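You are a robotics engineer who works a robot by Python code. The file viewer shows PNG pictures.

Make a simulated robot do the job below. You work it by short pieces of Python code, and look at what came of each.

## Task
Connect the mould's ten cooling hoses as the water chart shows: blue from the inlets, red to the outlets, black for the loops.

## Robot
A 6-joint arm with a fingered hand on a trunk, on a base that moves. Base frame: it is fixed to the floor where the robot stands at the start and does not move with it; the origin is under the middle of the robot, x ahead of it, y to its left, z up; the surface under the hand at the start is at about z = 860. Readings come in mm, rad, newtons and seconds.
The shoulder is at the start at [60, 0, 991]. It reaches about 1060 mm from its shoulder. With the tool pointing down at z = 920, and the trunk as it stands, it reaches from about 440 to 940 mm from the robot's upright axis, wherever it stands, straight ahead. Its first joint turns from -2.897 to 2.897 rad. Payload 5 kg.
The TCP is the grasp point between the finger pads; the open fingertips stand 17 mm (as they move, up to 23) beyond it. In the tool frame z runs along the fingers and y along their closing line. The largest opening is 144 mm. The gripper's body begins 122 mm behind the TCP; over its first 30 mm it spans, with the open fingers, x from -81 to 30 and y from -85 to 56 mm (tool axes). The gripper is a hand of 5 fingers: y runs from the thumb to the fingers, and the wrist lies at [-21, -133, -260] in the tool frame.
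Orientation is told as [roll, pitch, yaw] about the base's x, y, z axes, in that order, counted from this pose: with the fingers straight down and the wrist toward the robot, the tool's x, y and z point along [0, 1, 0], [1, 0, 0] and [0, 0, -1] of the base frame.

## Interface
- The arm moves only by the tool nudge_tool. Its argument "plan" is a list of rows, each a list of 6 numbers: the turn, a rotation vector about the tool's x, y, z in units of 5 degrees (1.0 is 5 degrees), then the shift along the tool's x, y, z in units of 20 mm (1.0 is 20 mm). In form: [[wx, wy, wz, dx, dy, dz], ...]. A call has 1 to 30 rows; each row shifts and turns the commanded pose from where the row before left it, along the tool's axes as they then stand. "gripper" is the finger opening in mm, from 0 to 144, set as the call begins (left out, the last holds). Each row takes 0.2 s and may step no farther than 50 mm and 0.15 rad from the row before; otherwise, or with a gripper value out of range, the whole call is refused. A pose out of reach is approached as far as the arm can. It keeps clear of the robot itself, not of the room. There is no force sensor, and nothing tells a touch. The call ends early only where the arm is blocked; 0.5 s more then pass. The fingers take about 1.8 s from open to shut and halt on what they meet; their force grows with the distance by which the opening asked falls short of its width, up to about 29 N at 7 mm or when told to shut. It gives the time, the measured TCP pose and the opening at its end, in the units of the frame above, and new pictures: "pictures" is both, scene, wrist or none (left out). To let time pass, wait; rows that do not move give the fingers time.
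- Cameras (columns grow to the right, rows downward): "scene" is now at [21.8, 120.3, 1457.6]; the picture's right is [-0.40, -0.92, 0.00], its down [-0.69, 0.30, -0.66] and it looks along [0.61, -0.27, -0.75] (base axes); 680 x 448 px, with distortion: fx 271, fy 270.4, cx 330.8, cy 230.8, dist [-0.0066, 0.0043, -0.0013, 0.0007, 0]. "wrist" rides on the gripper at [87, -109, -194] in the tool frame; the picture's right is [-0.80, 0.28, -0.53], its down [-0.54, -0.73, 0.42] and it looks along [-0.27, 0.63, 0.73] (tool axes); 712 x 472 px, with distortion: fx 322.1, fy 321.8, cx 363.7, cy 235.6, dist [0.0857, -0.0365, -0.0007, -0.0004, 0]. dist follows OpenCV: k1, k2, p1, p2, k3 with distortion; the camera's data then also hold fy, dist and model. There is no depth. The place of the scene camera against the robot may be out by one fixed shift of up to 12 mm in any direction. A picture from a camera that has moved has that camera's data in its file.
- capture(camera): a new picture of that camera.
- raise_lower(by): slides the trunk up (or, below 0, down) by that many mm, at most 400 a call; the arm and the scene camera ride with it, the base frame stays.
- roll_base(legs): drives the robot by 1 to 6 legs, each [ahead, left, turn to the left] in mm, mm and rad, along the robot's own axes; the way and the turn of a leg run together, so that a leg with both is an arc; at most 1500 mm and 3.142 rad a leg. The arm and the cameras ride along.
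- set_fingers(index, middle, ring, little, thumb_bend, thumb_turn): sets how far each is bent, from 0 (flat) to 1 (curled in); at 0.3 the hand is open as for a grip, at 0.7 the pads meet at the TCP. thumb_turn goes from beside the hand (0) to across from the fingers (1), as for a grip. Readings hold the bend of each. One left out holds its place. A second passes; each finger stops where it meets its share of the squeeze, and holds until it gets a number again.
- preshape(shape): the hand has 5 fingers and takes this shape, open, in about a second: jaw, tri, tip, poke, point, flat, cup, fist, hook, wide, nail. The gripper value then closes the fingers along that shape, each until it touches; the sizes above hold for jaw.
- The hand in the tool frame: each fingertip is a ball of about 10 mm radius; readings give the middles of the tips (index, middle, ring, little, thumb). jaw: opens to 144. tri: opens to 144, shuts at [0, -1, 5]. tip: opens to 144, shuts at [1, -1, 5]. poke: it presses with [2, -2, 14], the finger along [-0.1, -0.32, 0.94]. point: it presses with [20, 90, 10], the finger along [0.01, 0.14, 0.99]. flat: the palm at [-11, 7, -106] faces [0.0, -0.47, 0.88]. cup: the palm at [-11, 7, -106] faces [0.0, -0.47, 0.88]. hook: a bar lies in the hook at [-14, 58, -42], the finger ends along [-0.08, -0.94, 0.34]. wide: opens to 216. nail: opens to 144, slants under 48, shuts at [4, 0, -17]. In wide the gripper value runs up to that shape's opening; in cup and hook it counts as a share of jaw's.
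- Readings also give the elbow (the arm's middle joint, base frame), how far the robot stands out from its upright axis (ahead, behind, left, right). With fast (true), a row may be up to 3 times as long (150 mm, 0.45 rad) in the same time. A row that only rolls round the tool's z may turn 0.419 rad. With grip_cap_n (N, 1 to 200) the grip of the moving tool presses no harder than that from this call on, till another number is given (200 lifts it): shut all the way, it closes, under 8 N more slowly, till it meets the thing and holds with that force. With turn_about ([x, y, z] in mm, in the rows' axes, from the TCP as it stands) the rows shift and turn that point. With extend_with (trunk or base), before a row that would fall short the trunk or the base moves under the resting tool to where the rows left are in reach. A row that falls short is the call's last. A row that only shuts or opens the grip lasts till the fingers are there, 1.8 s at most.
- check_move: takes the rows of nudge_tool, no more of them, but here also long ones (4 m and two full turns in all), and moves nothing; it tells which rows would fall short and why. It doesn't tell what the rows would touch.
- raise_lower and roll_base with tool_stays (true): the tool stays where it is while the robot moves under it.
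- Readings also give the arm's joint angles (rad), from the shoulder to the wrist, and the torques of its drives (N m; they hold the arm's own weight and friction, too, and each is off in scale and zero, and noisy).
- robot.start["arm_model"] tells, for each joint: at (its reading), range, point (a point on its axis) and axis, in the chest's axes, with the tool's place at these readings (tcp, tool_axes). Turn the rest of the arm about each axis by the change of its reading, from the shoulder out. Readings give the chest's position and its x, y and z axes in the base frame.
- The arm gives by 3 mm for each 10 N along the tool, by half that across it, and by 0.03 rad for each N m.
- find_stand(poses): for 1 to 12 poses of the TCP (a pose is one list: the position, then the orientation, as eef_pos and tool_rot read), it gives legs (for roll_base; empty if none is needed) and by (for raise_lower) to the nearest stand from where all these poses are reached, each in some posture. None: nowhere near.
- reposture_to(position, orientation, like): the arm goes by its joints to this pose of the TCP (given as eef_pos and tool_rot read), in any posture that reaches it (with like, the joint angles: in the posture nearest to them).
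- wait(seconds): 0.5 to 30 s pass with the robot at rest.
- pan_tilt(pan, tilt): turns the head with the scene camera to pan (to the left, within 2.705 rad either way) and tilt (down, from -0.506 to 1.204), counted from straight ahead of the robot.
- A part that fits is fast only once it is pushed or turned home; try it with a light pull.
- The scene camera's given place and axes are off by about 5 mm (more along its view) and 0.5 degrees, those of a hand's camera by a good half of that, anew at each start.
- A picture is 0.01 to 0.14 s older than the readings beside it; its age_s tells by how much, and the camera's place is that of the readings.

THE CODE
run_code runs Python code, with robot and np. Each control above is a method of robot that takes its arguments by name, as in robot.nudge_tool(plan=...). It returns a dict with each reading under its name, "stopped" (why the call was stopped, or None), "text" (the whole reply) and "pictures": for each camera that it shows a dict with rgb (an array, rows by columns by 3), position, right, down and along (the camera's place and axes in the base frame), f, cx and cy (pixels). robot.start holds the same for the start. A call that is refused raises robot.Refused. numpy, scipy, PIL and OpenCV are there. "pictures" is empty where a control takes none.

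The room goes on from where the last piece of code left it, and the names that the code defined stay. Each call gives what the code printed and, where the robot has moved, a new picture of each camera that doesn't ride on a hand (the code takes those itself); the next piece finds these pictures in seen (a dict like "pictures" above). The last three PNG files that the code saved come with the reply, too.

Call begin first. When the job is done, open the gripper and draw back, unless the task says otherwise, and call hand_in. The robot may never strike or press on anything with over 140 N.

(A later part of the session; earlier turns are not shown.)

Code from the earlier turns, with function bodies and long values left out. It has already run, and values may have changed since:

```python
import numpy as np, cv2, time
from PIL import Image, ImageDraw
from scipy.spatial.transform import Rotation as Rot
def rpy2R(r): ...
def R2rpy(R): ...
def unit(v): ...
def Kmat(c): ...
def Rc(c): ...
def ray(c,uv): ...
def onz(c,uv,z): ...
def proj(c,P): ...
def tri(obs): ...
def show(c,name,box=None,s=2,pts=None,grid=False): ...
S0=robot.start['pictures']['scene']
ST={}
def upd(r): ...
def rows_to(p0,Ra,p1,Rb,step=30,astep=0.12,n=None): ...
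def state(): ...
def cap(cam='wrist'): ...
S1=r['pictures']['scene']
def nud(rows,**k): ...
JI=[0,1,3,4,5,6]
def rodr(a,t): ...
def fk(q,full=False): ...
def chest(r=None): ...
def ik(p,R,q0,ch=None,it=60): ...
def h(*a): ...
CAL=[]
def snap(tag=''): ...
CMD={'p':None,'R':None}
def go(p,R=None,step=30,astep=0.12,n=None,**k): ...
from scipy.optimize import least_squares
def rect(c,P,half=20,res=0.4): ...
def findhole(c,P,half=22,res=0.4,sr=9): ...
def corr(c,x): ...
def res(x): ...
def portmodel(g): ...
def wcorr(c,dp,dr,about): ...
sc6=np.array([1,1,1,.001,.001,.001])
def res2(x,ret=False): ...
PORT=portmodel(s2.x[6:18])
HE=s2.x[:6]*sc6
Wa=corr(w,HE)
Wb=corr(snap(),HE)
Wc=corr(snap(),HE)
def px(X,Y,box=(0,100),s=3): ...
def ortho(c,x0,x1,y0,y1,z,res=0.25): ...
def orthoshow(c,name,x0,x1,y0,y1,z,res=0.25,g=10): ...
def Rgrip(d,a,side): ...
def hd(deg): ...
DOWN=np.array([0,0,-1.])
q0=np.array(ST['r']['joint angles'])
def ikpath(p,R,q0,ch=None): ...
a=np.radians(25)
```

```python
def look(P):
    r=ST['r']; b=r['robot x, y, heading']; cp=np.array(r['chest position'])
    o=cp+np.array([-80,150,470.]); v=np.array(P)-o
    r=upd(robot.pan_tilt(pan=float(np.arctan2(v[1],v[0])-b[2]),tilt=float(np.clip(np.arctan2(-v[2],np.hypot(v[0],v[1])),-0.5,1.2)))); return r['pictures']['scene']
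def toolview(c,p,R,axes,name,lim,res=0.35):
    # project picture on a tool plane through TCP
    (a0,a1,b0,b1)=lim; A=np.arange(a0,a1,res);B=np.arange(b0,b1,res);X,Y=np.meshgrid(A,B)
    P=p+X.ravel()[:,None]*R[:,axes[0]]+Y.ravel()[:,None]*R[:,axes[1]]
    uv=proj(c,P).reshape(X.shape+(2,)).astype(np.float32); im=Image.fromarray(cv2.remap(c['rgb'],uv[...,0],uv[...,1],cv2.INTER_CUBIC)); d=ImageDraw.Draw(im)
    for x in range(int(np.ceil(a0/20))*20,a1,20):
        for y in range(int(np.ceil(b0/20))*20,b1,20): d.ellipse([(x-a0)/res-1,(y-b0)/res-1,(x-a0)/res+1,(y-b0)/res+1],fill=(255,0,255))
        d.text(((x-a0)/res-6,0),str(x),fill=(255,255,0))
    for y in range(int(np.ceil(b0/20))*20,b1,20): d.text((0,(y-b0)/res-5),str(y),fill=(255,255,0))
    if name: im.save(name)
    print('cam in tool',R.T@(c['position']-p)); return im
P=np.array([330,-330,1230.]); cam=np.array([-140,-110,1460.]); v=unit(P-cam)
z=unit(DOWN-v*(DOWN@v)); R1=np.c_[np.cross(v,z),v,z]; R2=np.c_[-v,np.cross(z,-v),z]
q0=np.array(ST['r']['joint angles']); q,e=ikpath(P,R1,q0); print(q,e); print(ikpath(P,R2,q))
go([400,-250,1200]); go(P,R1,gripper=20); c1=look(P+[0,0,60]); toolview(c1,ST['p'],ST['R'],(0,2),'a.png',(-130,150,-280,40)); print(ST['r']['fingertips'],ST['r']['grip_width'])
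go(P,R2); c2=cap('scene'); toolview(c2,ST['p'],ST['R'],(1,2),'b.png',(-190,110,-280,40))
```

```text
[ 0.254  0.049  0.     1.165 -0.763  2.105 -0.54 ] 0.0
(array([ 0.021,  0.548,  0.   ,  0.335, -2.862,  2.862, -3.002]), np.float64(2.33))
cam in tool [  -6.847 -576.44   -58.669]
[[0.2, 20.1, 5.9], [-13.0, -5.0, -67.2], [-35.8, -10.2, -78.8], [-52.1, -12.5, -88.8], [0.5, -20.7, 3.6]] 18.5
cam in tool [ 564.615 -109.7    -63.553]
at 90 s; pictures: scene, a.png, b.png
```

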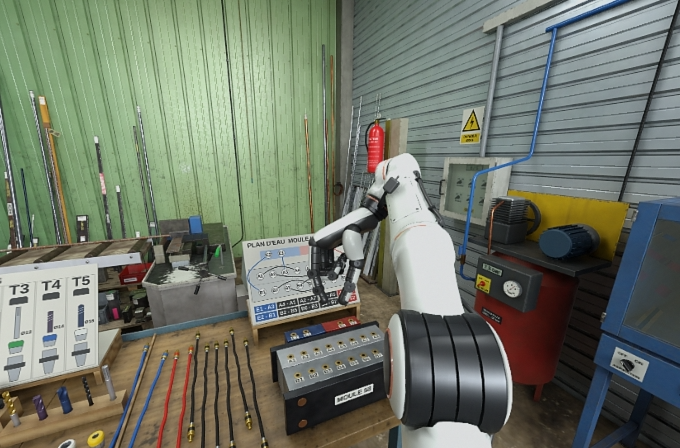

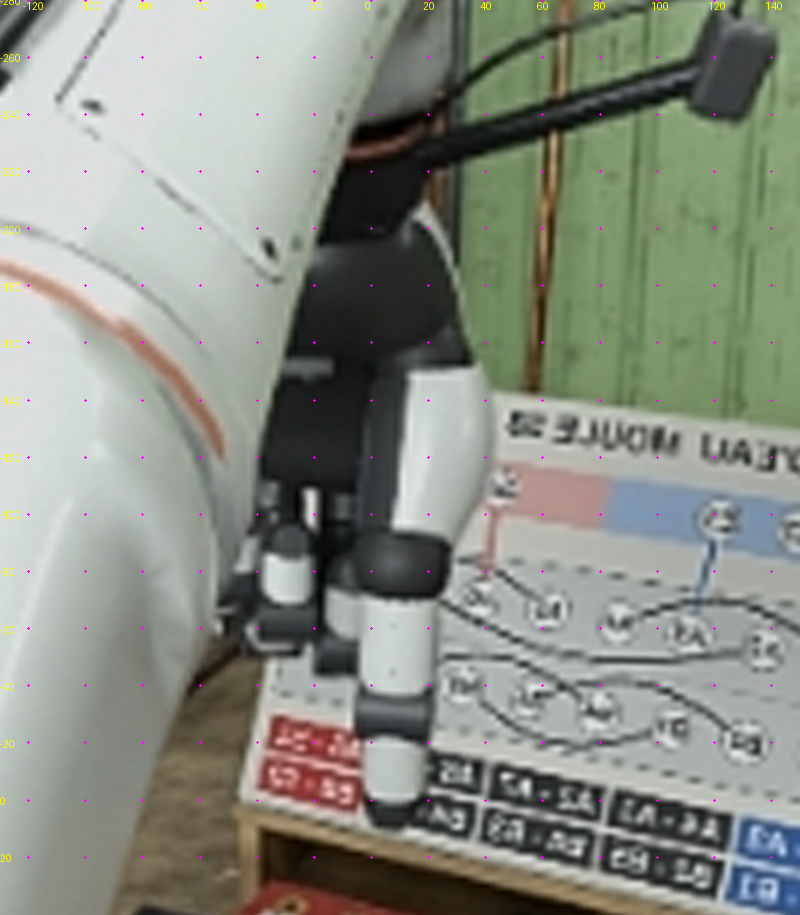

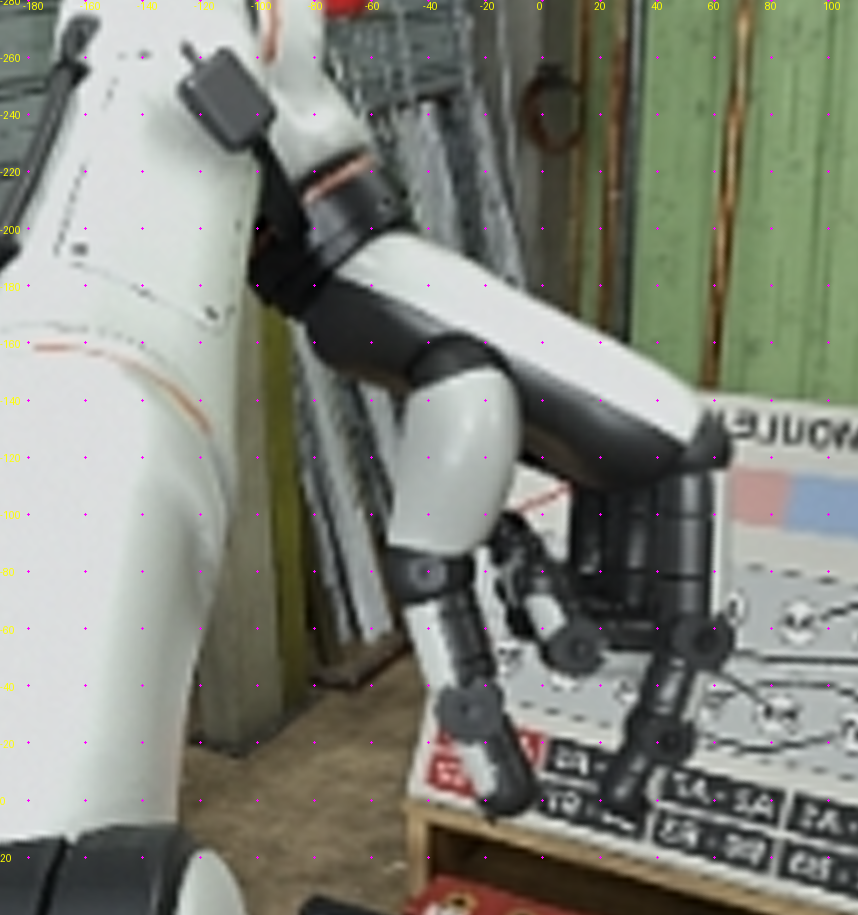

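```python
lib4=r'''
RINGS=[(0,3.6),(14,4),(14,8),(22.5,8.1),(32.5,8.1),(40,8),(40,5.2),(48,5.2)]
def perp(d):
    a=np.cross(d,[0,0,1.]) if abs(d[2])<0.9 else np.cross(d,[1.,0,0]); a=unit(a); return a,np.cross(d,a)
def plugdraw(im,c,tip,d,box,s,col=(0,255,255)):
    dr=ImageDraw.Draw(im); d=unit(d); a,b=perp(d); t=np.linspace(0,2*np.pi,25)
    f=lambda P:[tuple(x) for x in (proj(c,P)+0.5-np.array(box[:2]))*s]
    v=unit(np.cross(d,tip-20*d-c['position']))
    for h0,h1,r in [(0,14,4),(14,40,8),(40,48,5.2)]:
        for sg in (1,-1): dr.line(f(np.array([tip-d*h0+sg*r*v,tip-d*h1+sg*r*v])),fill=col)
    w=np.cross(v,d); w=w*np.sign(w@(c['position']-tip)); t=np.linspace(0,np.pi,13)
    for h0,r in RINGS:
        dr.line(f(tip-d*h0+r*(np.outer(np.cos(t),v)+np.outer(np.sin(t),w))),fill=col)
    for h0,r in [(0,3.6),(14,8)] if d@(c['position']-tip)>0 else [(40,8),(48,5.2)]:
        dr.line(f(tip-d*h0+r*(np.outer(np.cos(t),v)-np.outer(np.sin(t),w))),fill=col)
def crop(c,P,half=50,s=6,plug=None,pts=None,grid=10):
    uv=proj(c,P); box=[int(round(uv[0]-half)),int(round(uv[1]-half))]; box+= [box[0]+2*half,box[1]+2*half]
    im=show(c,None,box,s,None if pts is None else proj(c,np.array(pts)),grid)
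    if plug is not None: plugdraw(im,c,plug[0],plug[1],box,s)
    return im
def hcat(ims,name):
    H=max(i.height for i in ims); o=Image.new('RGB',(sum(i.width for i in ims),H)); x=0
    for i in ims: o.paste(i,(x,0)); x+=i.width
    if name: o.save(name)
    return o
TIPC=np.array([0.3,0,4.5])
def tipsw():
    return ST['p']+np.array(ST['r']['fingertips'])@ST['R'].T
def chk(p,R):
    p0=CMD['p'] if CMD['p'] is not None else ST['p']; Ra=CMD['R'] if CMD['p'] is not None else ST['R']
    r=robot.check_move(plan=rows_to(p0,Ra,np.array(p,float),R,n=10)); return r['text']
'''
open('lib4.py','w').write(lib4); exec(lib4); state()
tip=np.array([345.5,-39.8,868.5]); d=np.array([-1,0,0.]); A=np.radians(35)
Rp=Rgrip(d,A,DOWN); g=tip-d*30; g[2]=871; Pp=g-Rp@TIPC
print(chk([380,-100,1100],Rp))
go([380,-100,1100],Rp,gripper=26); state()
go(Pp+[0,0,45]); w=corr(snap(),HE); state(); print(tipsw())
c=look(Pp)
hcat([crop(w,tip-d*25,60,5,(tip,d)),crop(c,g,50,6,(tip,d))],'a.png'); show(w,'b.png',s=1.5)
```

```text
t 90.2 p [ 330.5 -329.2 1227.2] rpy [0.409 0.063 0.969] w 18.5 q [ 0.506  0.342  0.     0.941 -0.557  2.845 -2.314] base [-165.0, -237.2, 0.007] chest [-166.7, -239.6, 991.3]
every row is in reach
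fingertips at the last pose, as now bent (base frame): [[411.0, -98.0, 1076.0], [461.0, -128.0, 1129.0], [485.0, -137.0, 1126.0], [503.0, -142.0, 1123.0], [406.0, -138.0, 1080.0]]
!! off [ 31.3 -17.4 -18.1] [-0.062  0.025 -0.163]
t 92.6 p [ 411.3 -117.4 1081.9] rpy [0.631 0.064 1.408] w 24.5 q [ 0.045  0.698  0.     0.841 -0.379  2.669 -2.154] base [-165.0, -237.2, 0.007] chest [-166.0, -239.1, 991.6]
t 95.4 p [380.1 -38.8 919.7] rpy [0.63  0.064 1.411] w 24.5 q [-0.075  0.646  0.     1.323  0.079  1.955 -1.871] base [-165.0, -237.2, 0.007] chest [-166.0, -238.8, 991.6]
[[380.587 -16.43  913.708]
 [429.237 -48.752 966.565]
 [453.306 -58.151 962.846]
 [471.744 -63.546 961.474]
 [374.549 -61.533 918.464]]
at 97 s; pictures: scene, a.png, b.png
```

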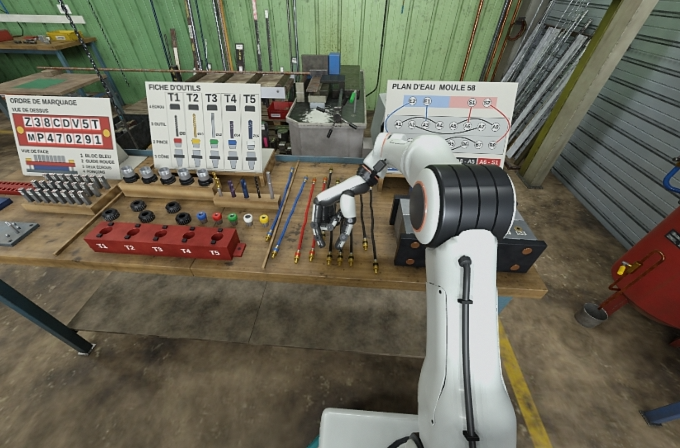

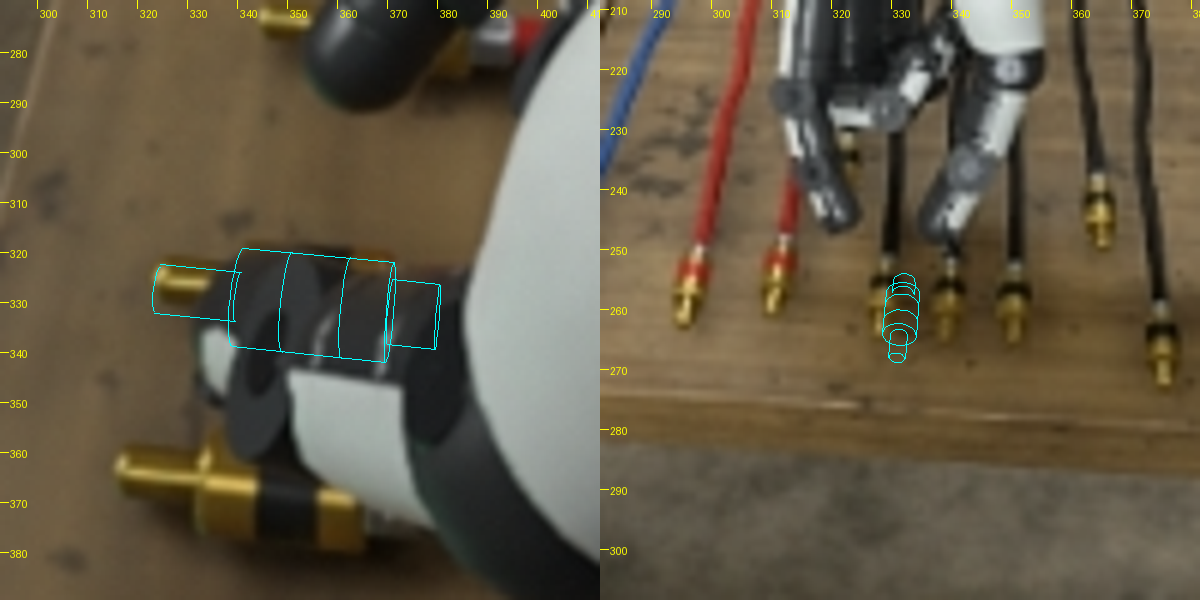

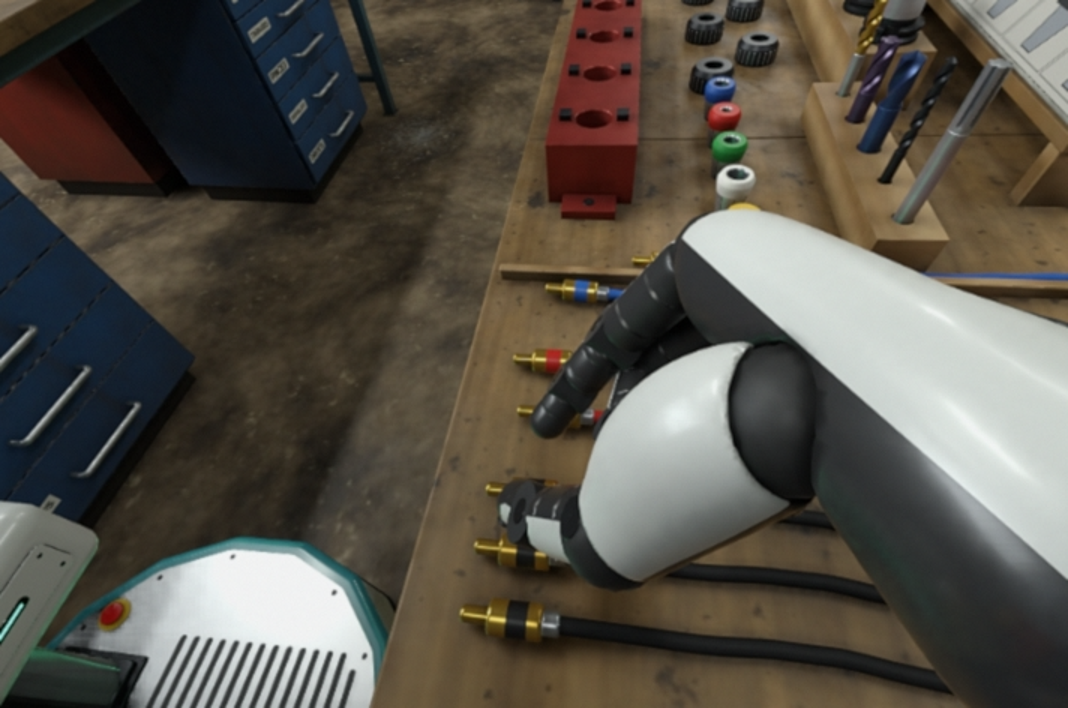

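```python
class Short(Exception): pass
def go(p=None,R=None,step=30,astep=0.12,n=None,**k):
    if CMD['p'] is None: CMD['p']=ST['p'].copy(); CMD['R']=ST['R'].copy()
    p=CMD['p'].copy() if p is None else np.array(p,float)
    R=CMD['R'] if R is None else R
    rows=rows_to(CMD['p'],CMD['R'],p,R,step,astep,n)
    t=robot.check_move(plan=rows if len(rows)<=30 else rows_to(CMD['p'],CMD['R'],p,R,n=30))['text']
    if not t.startswith('every row'): raise Short(t)
    r=nud(rows,**k)
    CMD['p']=p.copy(); CMD['R']=R.copy()
    e=ST['p']-p; er=Rot.from_matrix(ST['R']@R.T).as_rotvec(); ST['e']=e; ST['er']=er
    if r.get('stopped') or np.linalg.norm(e)>10 or np.linalg.norm(er)>0.04:
        CMD['p']=None; raise Short('off %s %s\n%s'%(e,er,r['text']))
    return r
def rel(dp,**k):
    if CMD['p'] is None: CMD['p']=ST['p'].copy(); CMD['R']=ST['R'].copy()
    return go(CMD['p']+np.array(dp,float),**k)
go(Pp+[0,0,45],Rp); state(); print(ST['e'],ST['er'])
# scene camera calibration from ports
SC=[S0,S1,c1,c2]
for k,c in enumerate(SC):
    L=[]
    for n,P in PORT.items():
        uv,s_=findhole(c,P,half=30,sr=18,res=0.8)
        if uv is not None and s_>0.75: L.append((n,np.round(uv-proj(c,P),1),round(float(s_),2)))
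    print(k,L)
hcat([crop(S1,PORT['A4'],80,5,pts=list(PORT.values())),crop(c2,PORT['A4'],80,5,pts=list(PORT.values()))],'a.png')
```

```text
t 97.6 p [380.7 -40.4 917.4] rpy [0.604 0.003 1.573] w 24.5 q [-0.094  0.703  0.     1.239 -0.01   2.093 -2.072] base [-165.0, -237.2, 0.007] chest [-166.0, -238.8, 991.6]
[ 2.373 -0.6   -2.114] [-0.003 -0.007  0.002]
0 [('A1', array([-2.3, -3.6]), 0.88), ('B1', array([-2.6, -3.5]), 0.9), ('A2', array([-2.5, -3.5]), 0.87), ('A3', array([-2.2, -3.3]), 0.92), ('A4', array([-2.1, -3.3]), 0.82), ('E2', array([-2.1, -3. ]), 0.85), ('S1', array([-1.7, -3.1]), 0.87), ('S2', array([-1.7, -3. ]), 0.94)]
1 [('A1', array([-2.6, -4.2]), 0.87), ('B1', array([-3. , -4.3]), 0.94), ('A2', array([-2.7, -4.2]), 0.92), ('B2', array([-3. , -4.3]), 0.93), ('A3', array([-2.7, -4.2]), 0.92), ('B3', array([-2.9, -4.3]), 0.92), ('A4', array([-2.6, -4.1]), 0.93), ('B4', array([-2.8, -4.2]), 0.92), ('A5', array([-2.6, -4. ]), 0.94), ('B5', array([-2.9, -4.3]), 0.93), ('A6', array([-2.6, -4. ]), 0.93), ('B6', array([-2.9, -4.3]), 0.91), ('A7', array([-2.6, -4. ]), 0.91), ('B7', array([-2.9, -4.2]), 0.92), ('A8', array([-2.7, -3.9]), 0.92), ('B8', array([-2.8, -4.1]), 0.9), ('E2', array([-2.3, -3.6]), 0.76), ('E1', array([-2.4, -3.6]), 0.75), ('S1', array([-2.3, -3.5]), 0.86), ('S2', array([-2.3, -3.4]), 0.91)]
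2 [('A1', array([-2.6, -3.7]), 0.9), ('B1', array([-3. , -3.8]), 0.94), ('A2', array([-2.6, -3.4]), 0.91), ('B2', array([-2.9, -3.8]), 0.93), ('A3', array([-2.6, -3.3]), 0.91), ('B3', array([-2.9, -3.6]), 0.92), ('A4', array([-2.6, -3.5]), 0.91), ('B4', array([-2.8, -3.4]), 0.89), ('A5', array([-2.5, -3.2]), 0.93), ('B5', array([-2.7, -3.5]), 0.83), ('A6', array([-2.3, -3. ]), 0.88), ('B6', array([-2.7, -3.4]), 0.9), ('A7', array([-2.4, -3.2]), 0.88), ('B7', array([-2.6, -3.3]), 0.87), ('A8', array([-2.4, -3. ]), 0.94), ('B8', array([-2.4, -3.1]), 0.93), ('E2', array([-2.2, -3. ]), 0.76), ('S1', array([-1.9, -3. ]), 0.84), ('S2', array([-1.8, -2.5]), 0.84)]
3 [('A1', array([-2.8, -3.3]), 0.92), ('B1', array([-3.1, -3.6]), 0.93), ('A2', array([-2.8, -3.3]), 0.92), ('B2', array([-3.1, -3.5]), 0.92), ('A3', array([-2.7, -3.3]), 0.91), ('B3', array([-3. , -3.4]), 0.91), ('A4', array([-2.7, -3.2]), 0.9), ('B4', array([-2.9, -3.3]), 0.86), ('A5', array([-2.5, -3. ]), 0.94), ('B5', array([-2.9, -3.4]), 0.84), ('A6', array([-2.5, -2.9]), 0.9), ('B6', array([-2.8, -3.2]), 0.88), ('A7', array([-2.5, -3.1]), 0.92), ('B7', array([-2.7, -3.1]), 0.88), ('A8', array([-2.4, -2.8]), 0.95), ('E2', array([-2.4, -2.8]), 0.81), ('S1', array([-2.2, -2.8]), 0.86), ('S2', array([-2. , -2.3]), 0.88)]
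at 98 s; pictures: scene, a.png
```

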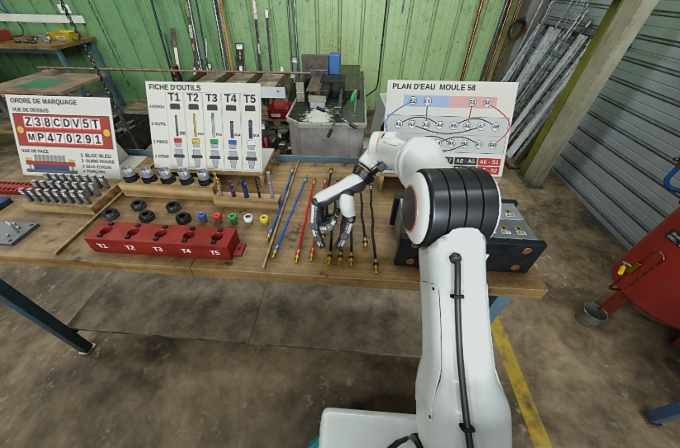

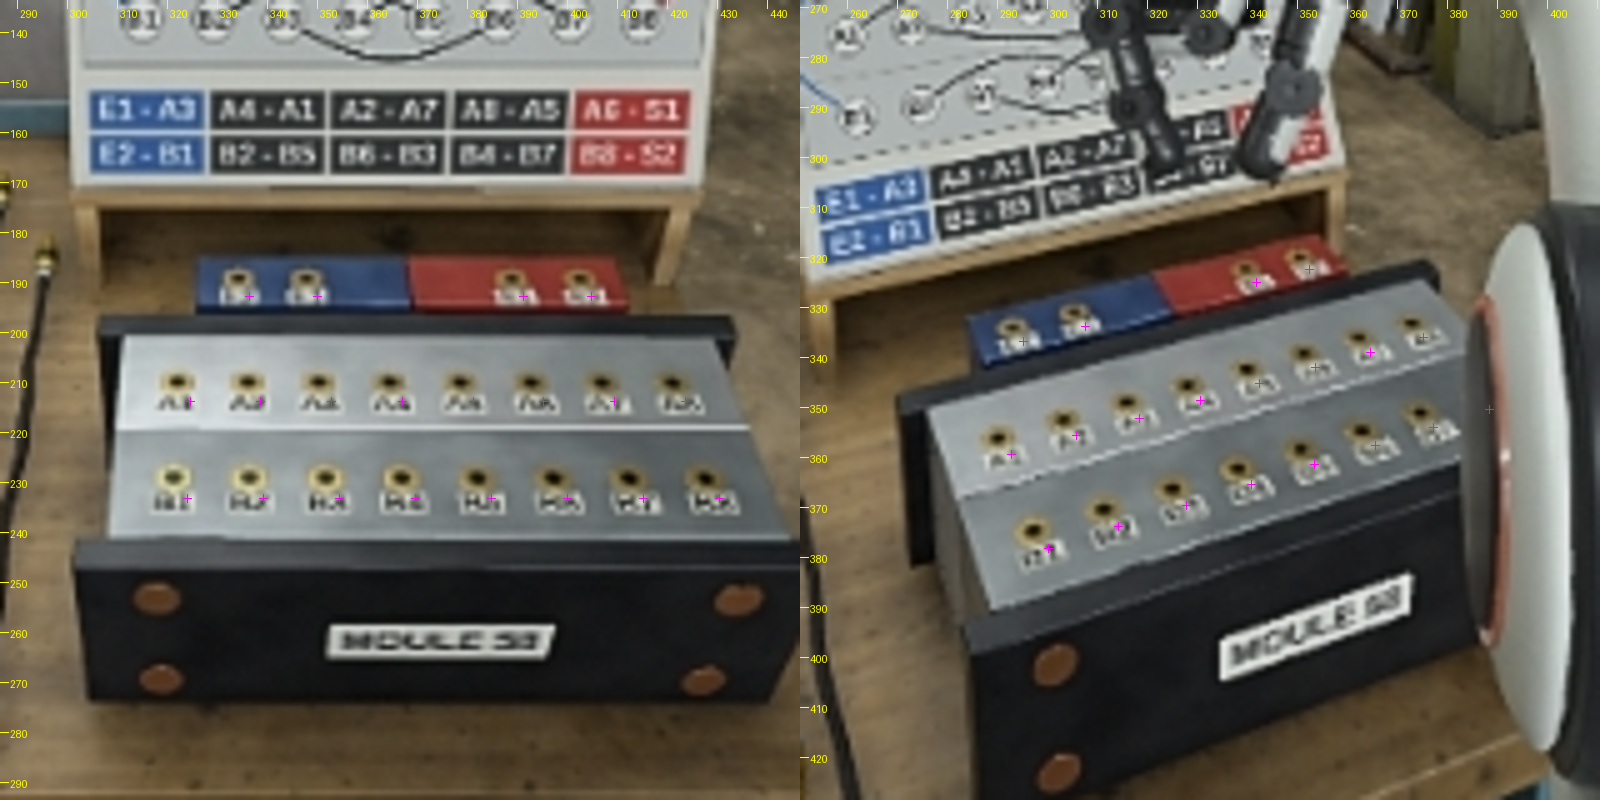

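```python
SOB=[]
for k,c in enumerate(SC):
    for n,P in PORT.items():
        uv,s_=findhole(c,P,half=30,sr=18,res=0.8)
        if uv is not None and s_>0.85: SOB.append((k,P,uv))
def scorr(c,x):
    d=corr(c,x[:6]*sc6); d['position']=d['position']+x[6:9]; return d
def rs(x):
    cs=[scorr(c,x) for c in SC]
    return np.r_[np.concatenate([proj(cs[k],P)-uv for k,P,uv in SOB])/0.2,x/[4,4,6,8,8,8,6,6,6]]
s3=least_squares(rs,np.zeros(9)); SX=s3.x; print(SX,np.std(rs(SX)[:-9])*0.2)
def scene(P=None):
    return scorr(look(P) if P is not None else cap('scene'),SX)
# nominal camera-in-tool (uncorrected camera data)
Tn=np.array([np.r_[c['R'].T@(c['position']-c['p']),Rot.from_matrix(c['R'].T@Rc(c)).as_rotvec()] for c in CAL]); CT=Tn.mean(0); print(CT)
CTR=Rot.from_rotvec(CT[3:]).as_matrix()
def wrist():
    """corrected wrist picture plus best tool pose"""
    w=cap('wrist'); r=ST['r']
    Rw=Rc(w)@CTR.T; cp,cR=chest(); pf,Rf=fk(np.array(r['joint angles'])); pf=cR@pf+cp; Rf=cR@Rf
    Rb=Rot.from_matrix([Rw,Rw,Rf,ST['R']]).mean().as_matrix()
    pw=w['position']-Rb@CT[:3]; pb=0.45*pw+0.35*ST['p']+0.2*pf
    w['position']=pb+Rb@CT[:3]; w['right'],w['down'],w['along']=(Rb@CTR).T
    w=corr(w,HE); w['p']=pb; w['R']=Rb; w['tips']=np.array(r['fingertips']); return w
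def trim():
    """remove the offset between my commanded pose and the true one"""
    w=wrist(); p,R=CMD['p'].copy(),CMD['R'].copy(); CMD['p'],CMD['R']=w['p'],w['R']
    print('trim',w['p']-p,Rot.from_matrix(w['R']@R.T).as_rotvec()); go(p,R)
trim()
go(Pp+[0,2,18],step=10,gripper=22); w=wrist(); print(w['p']-CMD['p'],ST['r']['fingertips']); c=scene()
hcat([crop(w,tip-d*25,60,5,(tip,d)),crop(c,g,30,10,(tip,d),pts=tipsw())],'a.png')
```

```text
[ 3.843  8.876  0.65  -1.32  -2.471 -1.285 -1.474 -5.101 -0.067] 0.10710724653477444
[  86.903 -108.363 -194.002   -0.611    0.801    2.483]
trim [ 2.7   -0.859 -0.683] [-0.003 -0.009  0.002]
[-1.296  0.001  0.474] [[0.6, 21.0, 6.1], [-13.0, -5.0, -67.2], [-34.5, -9.2, -78.5], [-51.1, -12.1, -88.8], [0.3, -22.0, 4.8]]
at 99 s; pictures: scene, a.png
```

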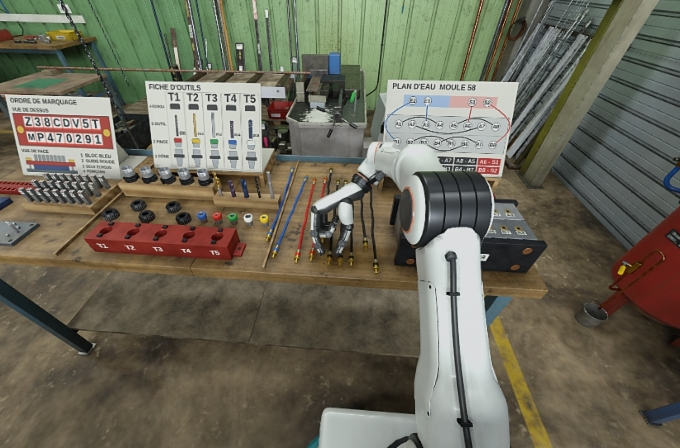

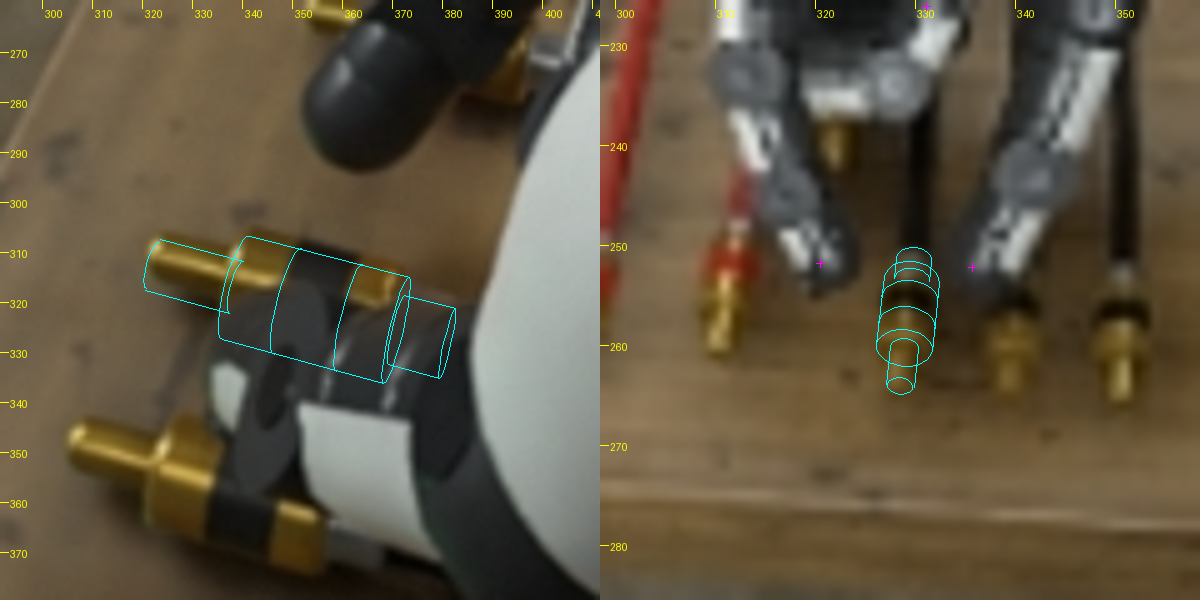

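```python
go(Pp+[1,5,18],step=5); go(Pp+[1,4,0.5],step=4); w=wrist(); print(w['p']-CMD['p'],ST['r']['fingertips'],ST['r']['joint torques'],tipsw()[[0,4]]); c=scene()
i1=hcat([crop(w,tip-d*25,60,5,(tip,d)),crop(c,g,30,10,(tip,d),pts=tipsw())],'a.png')
go(Pp+[1,1,0.5],step=4)
go(gripper=0); w=wrist(); print(w['p']-CMD['p'],ST['r']['fingertips'],ST['r']['grip_width'],ST['r']['bend']); c=scene()
hcat([crop(w,tip-d*25,60,5,(tip,d)),crop(c,g,30,10,(tip,d),pts=tipsw())],'b.png')
rel([0,0,30],step=8); w=wrist(); print(ST['r']['fingertips'],ST['r']['grip_width']); c=scene(); u=np.array([0,0,30])
hcat([crop(w,tip+u-d*25,60,5,(tip+u,d)),crop(c,g+u,30,10,(tip+u,d),pts=tipsw())],'c.png')
```

```text
[-0.655 -0.009  2.097] [[1.1, 19.6, 6.1], [-13.0, -5.0, -67.2], [-34.5, -9.2, -78.5], [-51.1, -12.1, -88.8], [0.9, -22.0, 4.3]] [-0.34, -30.6, 1.87, -14.94, 1.27, 1.34, -0.1] [[374.845 -15.397 872.505]
 [376.101 -56.998 873.773]]
[-1.808 -1.171  1.846] [[1.9, 12.9, 4.4], [-13.2, -4.5, -68.0], [-35.5, -9.9, -79.9], [-51.1, -12.1, -88.4], [1.6, -16.0, 5.4]] 11.8 [0.68, 0.94, 0.96, 0.97, 0.67, 1.0]
[[1.0, 9.9, 7.5], [-12.2, -5.7, -67.7], [-35.7, -9.8, -78.7], [-51.4, -11.8, -88.3], [1.2, -9.3, 5.1]] 0.0
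at 104 s; pictures: scene, a.png, b.png, c.png
```

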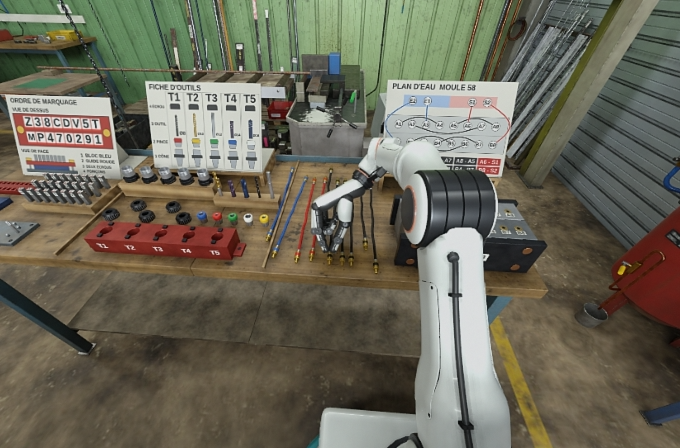

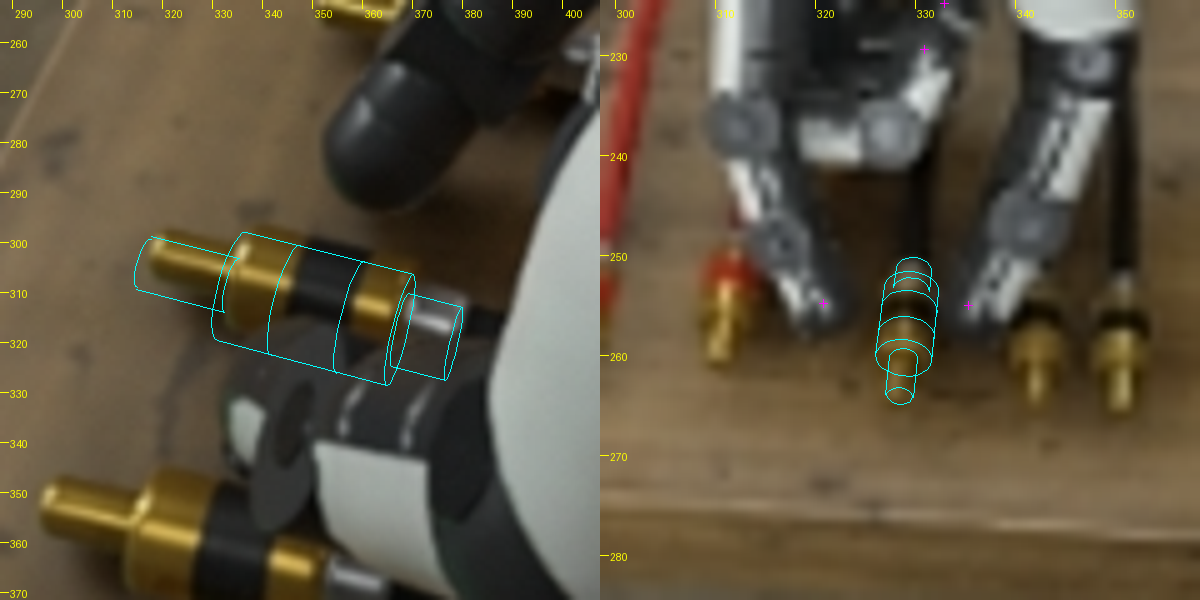

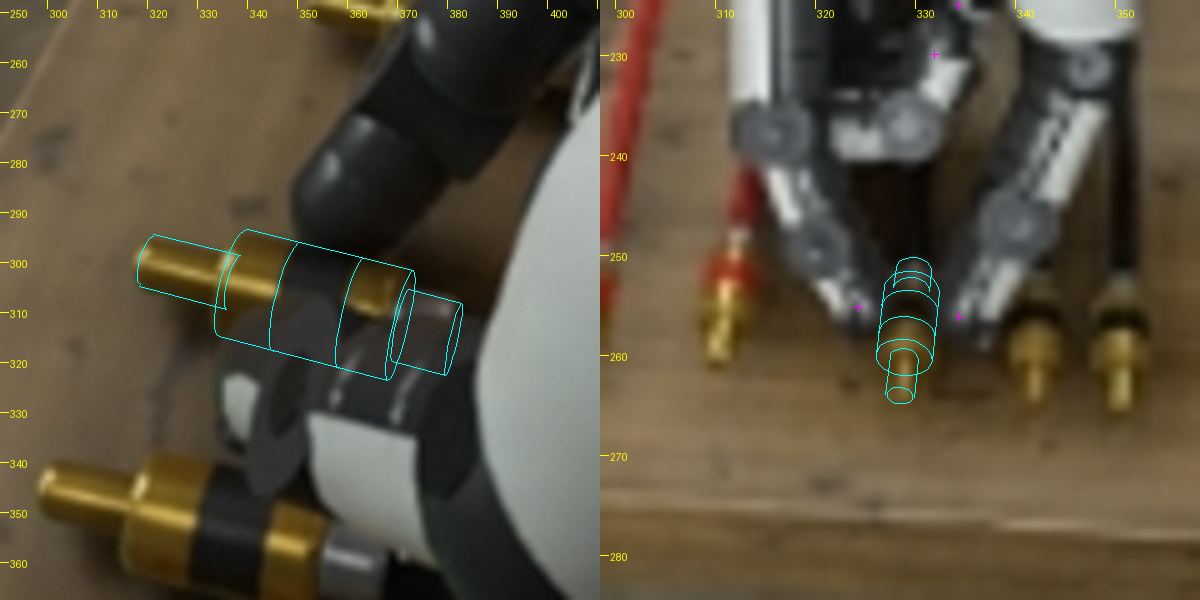

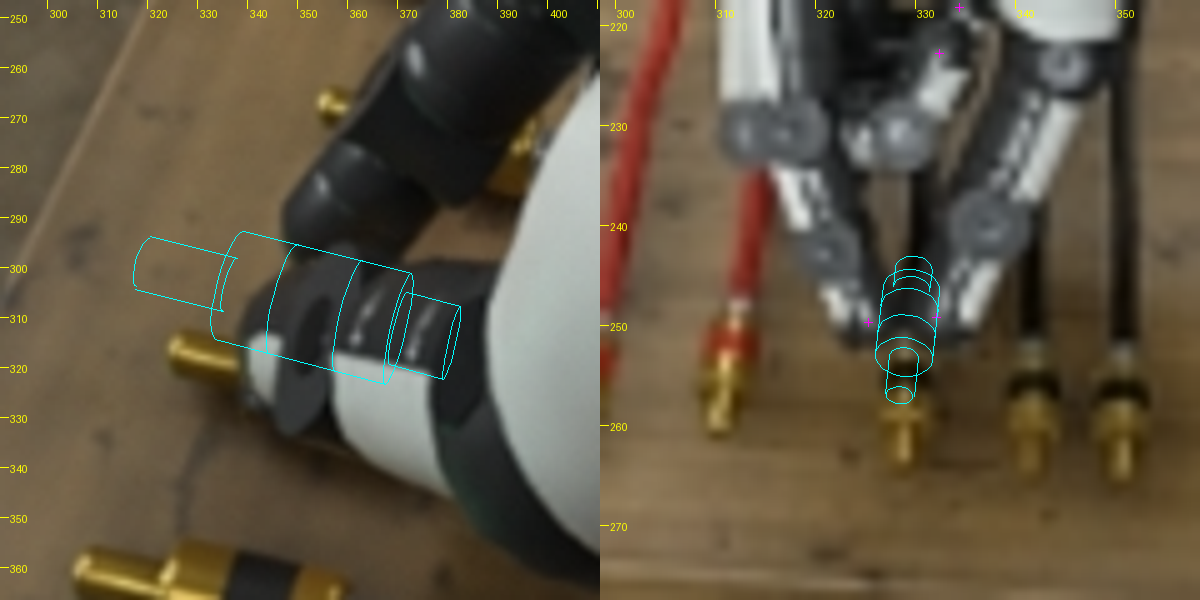

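```python
def force(dtau):
    cp,cR=chest(); p,R,pts,axs=fk(np.array(ST['r']['joint angles']),True)
    J=np.cross(axs,p-pts)/1000.
    return -cR@np.linalg.lstsq(J,np.array(dtau)[JI],rcond=None)[0]
def tau(): return np.array(ST['r']['joint torques'])
go(gripper=24); go(Pp+[1,3,12],step=6); go(Pp+[1,3,6],step=3); t0=tau()
for dz in [4,2,0,-1.5,-3,-4.5]:
    go(Pp+[1,3,dz]); w=wrist(); T=w['p']+w['tips']@w['R'].T
    print(dz,w['p']-CMD['p'],'F',force(tau()-t0),'tips',T[0],T[4],w['tips'][[0,4]].ravel())
    if force(tau()-t0)[2]>12: break
c=scene(); hcat([crop(w,tip-d*25,60,5,(tip,d)),crop(c,g,30,10,pts=tipsw())],'a.png')
```

```text
4 [-1.804 -0.779 -0.093] F [-0.687  0.261  1.058] tips [374.921 -15.074 874.402] [375.199 -60.773 874.286] [ -0.3  22.5   4.8  -0.4 -23.2   4.7]
2 [-1.272 -1.341  0.889] F [-0.953 -1.202  5.382] tips [375.458 -15.643 873.341] [375.504 -60.746 875.062] [ -0.3  22.5   4.8   0.8 -22.6   3.4]
0 [-1.074 -1.085  2.499] F [-0.986 -1.955  9.662] tips [374.226 -17.399 874.172] [375.704 -60.494 874.713] [  1.6  20.5   4.6   0.8 -22.6   3.4]
-1.5 [-0.706 -0.087  5.733] F [-1.653 -1.464 14.139] tips [375.571 -15.415 873.194] [374.822 -60.409 875.316] [ -0.7  21.5   6.2   1.1 -23.5   5.1]
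at 109 s; pictures: scene, a.png
```

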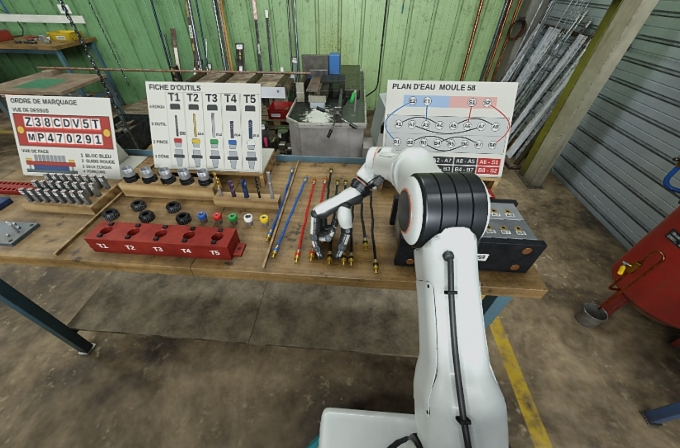

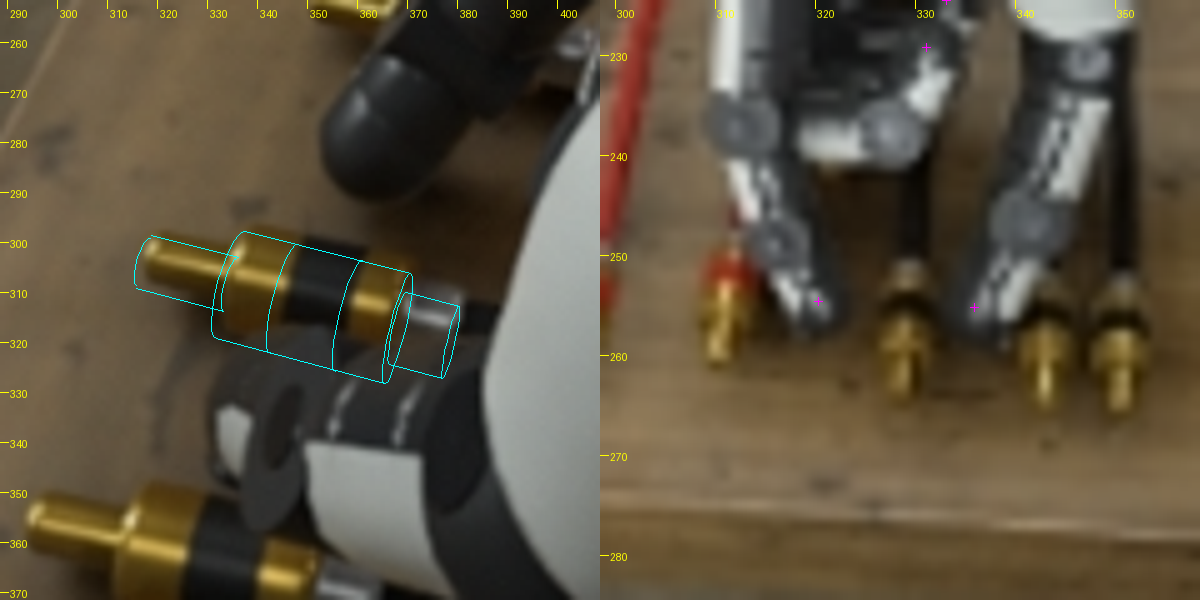

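```python
def wrench(dtau):
    cp,cR=chest(); p,R,pts,axs=fk(np.array(ST['r']['joint angles']),True)
    J=np.c_[np.cross(axs,p-pts)/1000.,axs]
    W=-np.linalg.solve(J,np.array(dtau)[JI]); return cR@W[:3],cR@W[3:]
print(tau()-t0, wrench(tau()-t0)); print(tipsw())
go(Pp+[1,3,6],step=3); print(tau()-t0)
show(crop(c,g+[30,0,40],45,12),'b.png') if False else crop(c,g+[30,0,40],45,12).save('b.png')
```

```text
[-0.01  7.53 -0.01  2.32 -1.16 -2.05 -0.58] (array([-7.225, -0.765, 13.054]), array([-0.474, -1.833, -1.094]))
[[374.936 -14.029 873.052]
 [427.133 -40.899 926.781]
 [452.674 -44.961 922.172]
 [471.286 -47.429 919.895]
 [374.204 -59.022 875.171]]
[ 0.09  0.91  0.03 -0.35 -0.07 -0.07 -0.04]
at 111 s; pictures: scene, b.png
```

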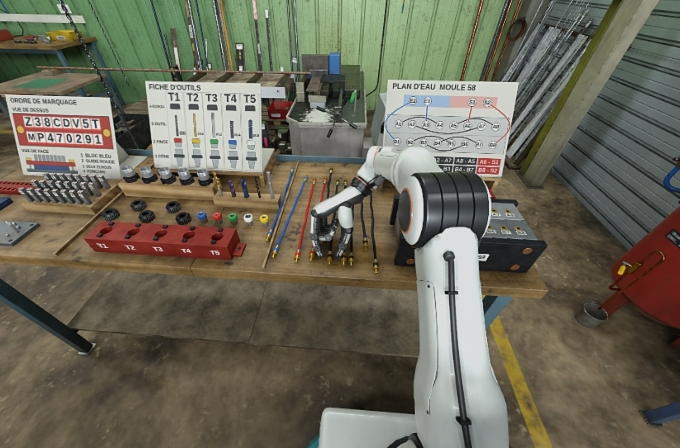

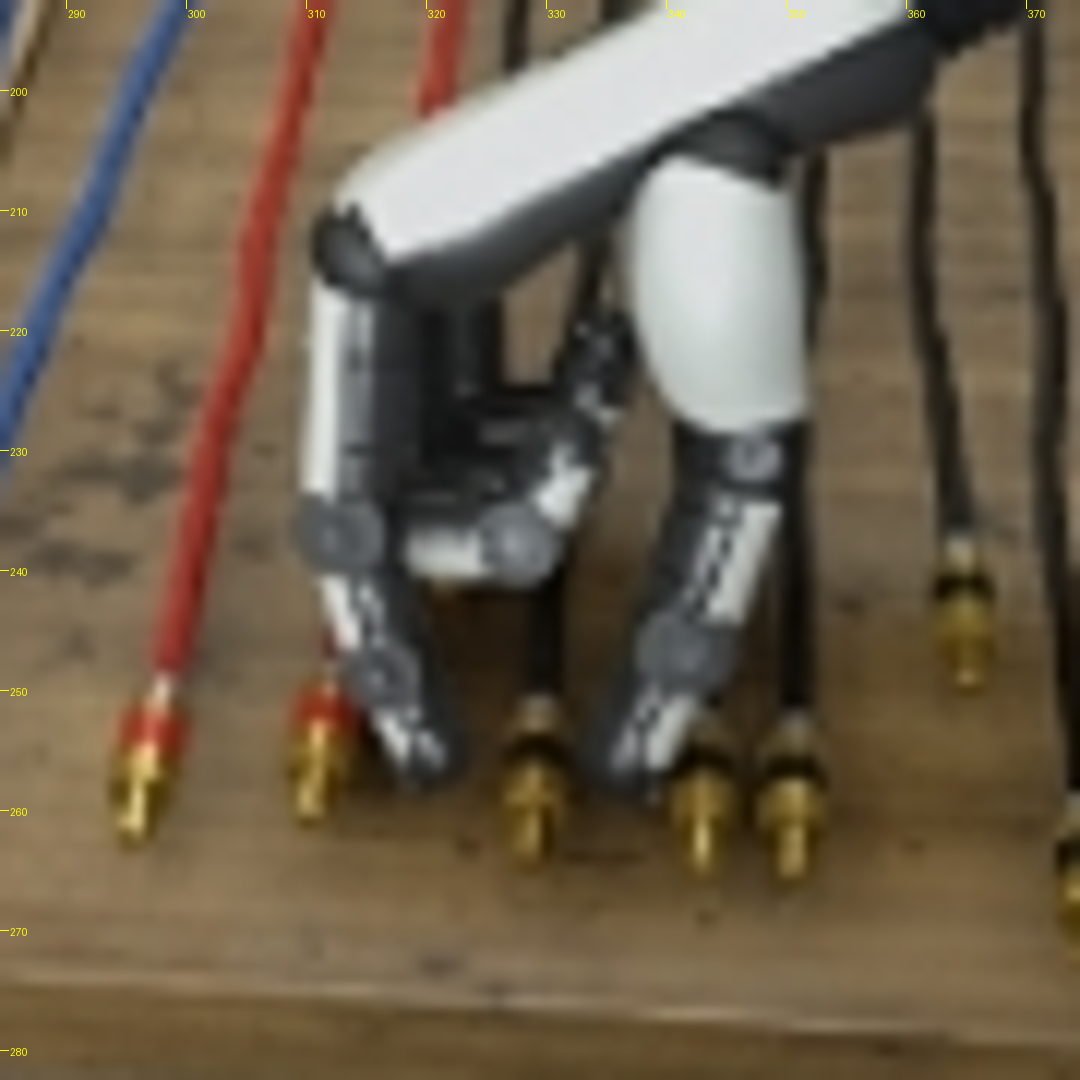

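```python
def touchdown(P,dzs,lim=6):
    t0=tau()
    for dz in dzs:
        go(P+[0,0,dz]); w=wrist(); T=w['p']+w['tips']@w['R'].T; F=force(tau()-t0)
        print(dz,w['p']-CMD['p'],'F',F,'tipz',T[0,2].round(1),T[4,2].round(1),'W',*wrench(tau()-t0))
        if F[2]>lim: break
    return w
A2=np.radians(15); Rp2=Rgrip(d,A2,DOWN); Pp2=g-Rp2@TIPC+[1,3,0]
go(Pp2+[0,0,14],Rp2,step=5,astep=0.06); go(Pp2+[0,0,7],step=4)
w=touchdown(Pp2,[5,3.5,2,0.5,-1,-2.5,-4,-5.5],10)
c=scene(); hcat([crop(w,tip-d*25,60,5,(tip,d)),crop(c,g,30,10,pts=tipsw())],'a.png')
```

```text
5 [-2.639 -1.594  0.084] F [-0.053 -0.257  0.76 ] tipz 874.2 876.8 W [-0.782 -0.11   0.488] [-0.017 -0.296 -0.193]
3.5 [-1.5   -1.347 -0.127] F [-0.663 -0.024  0.804] tipz 872.5 875.1 W [-3.058  0.148 -0.207] [ 0.237 -0.972 -0.563]
2 [-1.519 -1.449  0.884] F [-0.479  0.529  3.682] tipz 872.0 874.6 W [-3.011  0.946  2.869] [-0.166 -1.027 -0.53 ]
0.5 [-1.318 -0.989  2.176] F [-0.486 -1.469  5.537] tipz 871.8 874.4 W [-2.047 -1.492  4.818] [ 0.288 -0.634 -0.341]
-1 [-0.409 -2.029  3.367] F [-0.497 -1.932  9.22 ] tipz 873.3 874.1 W [-1.778 -1.912  8.562] [ 0.296 -0.523 -0.35 ]
-2.5 [-0.081 -1.176  4.438] F [ 1.054 -0.47  11.621] tipz 871.9 873.9 W [ 1.792 -0.532 12.107] [-0.275  0.303  0.311]
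at 117 s; pictures: scene, a.png
```

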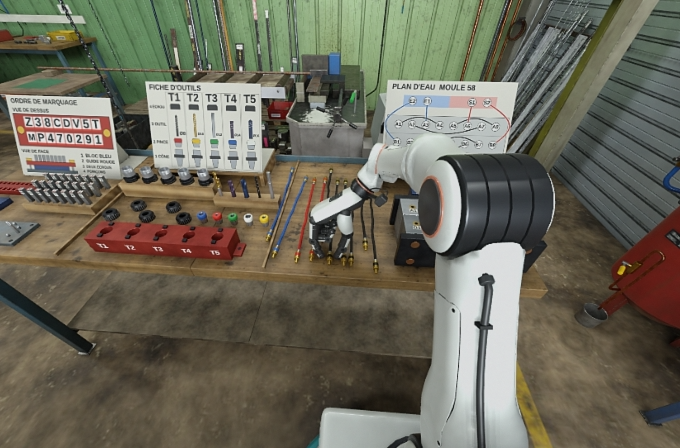

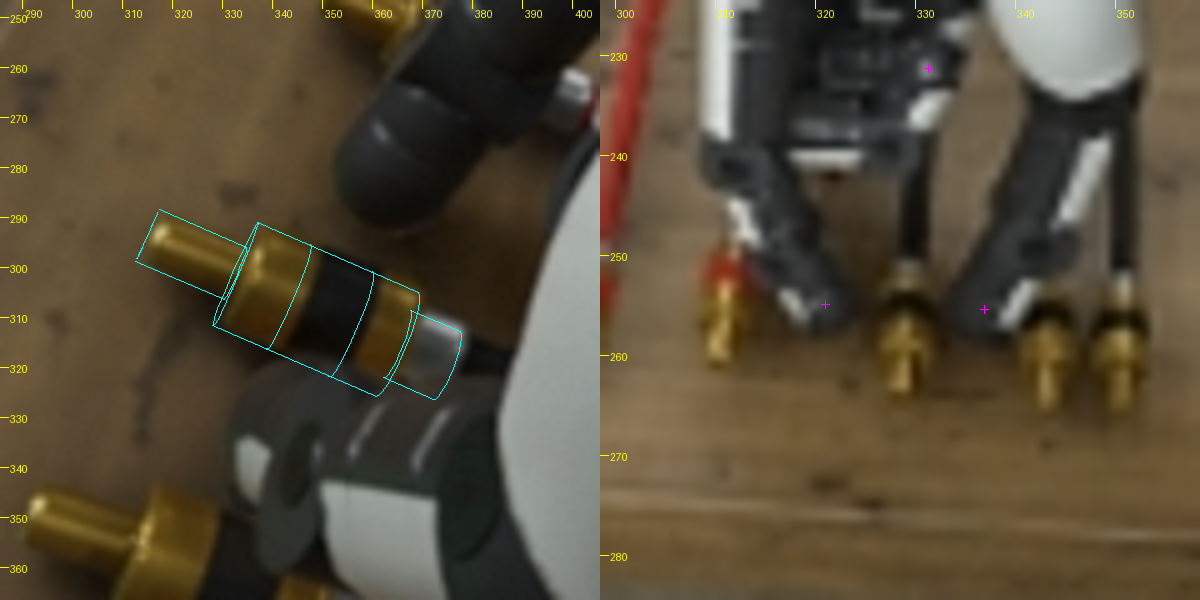

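```python
def info(): 
    r=ST['r']; print('w',r['grip_width'],'idx',r['fingertips'][0],'th',r['fingertips'][4],'bend',r['bend'])
go(Pp2+[0,0,12],step=5); go(Pp+[1,0,12],Rp,step=5,astep=0.06); go(Pp+[1,0,1],step=4)
go(gripper=0,grip_cap_n=6); info(); upd(robot.wait(seconds=0.5)); info(); w=wrist(); i1=crop(w,tip-d*25,50,6,(tip,d))
rel([0,0,6],step=3); info(); rel([0,0,24],step=8); info(); w=wrist(); c=scene(); u=np.array([0,0,28])
hcat([i1,crop(w,tip+u-d*25,50,6,(tip+u,d)),crop(c,g+u,30,10,pts=tipsw())],'a.png')
```

```text
w 11.4 idx [0.8, 14.5, 6.0] th [1.3, -19.1, 4.1] bend [0.66, 0.93, 0.95, 0.96, 0.65, 1.0]
w 11.4 idx [2.2, 12.0, 6.1] th [1.3, -19.1, 4.1] bend [0.69, 0.95, 0.97, 0.98, 0.65, 1.0]
w 8.7 idx [1.6, 9.1, 5.1] th [0.7, -15.3, 2.5] bend [0.7, 0.99, 1.0, 1.0, 0.66, 1.0]
w 0.2 idx [1.8, 7.1, 5.9] th [-0.5, -10.4, 4.9] bend [0.69, 0.93, 0.95, 0.96, 0.7, 1.0]
at 123 s; pictures: scene, a.png
```

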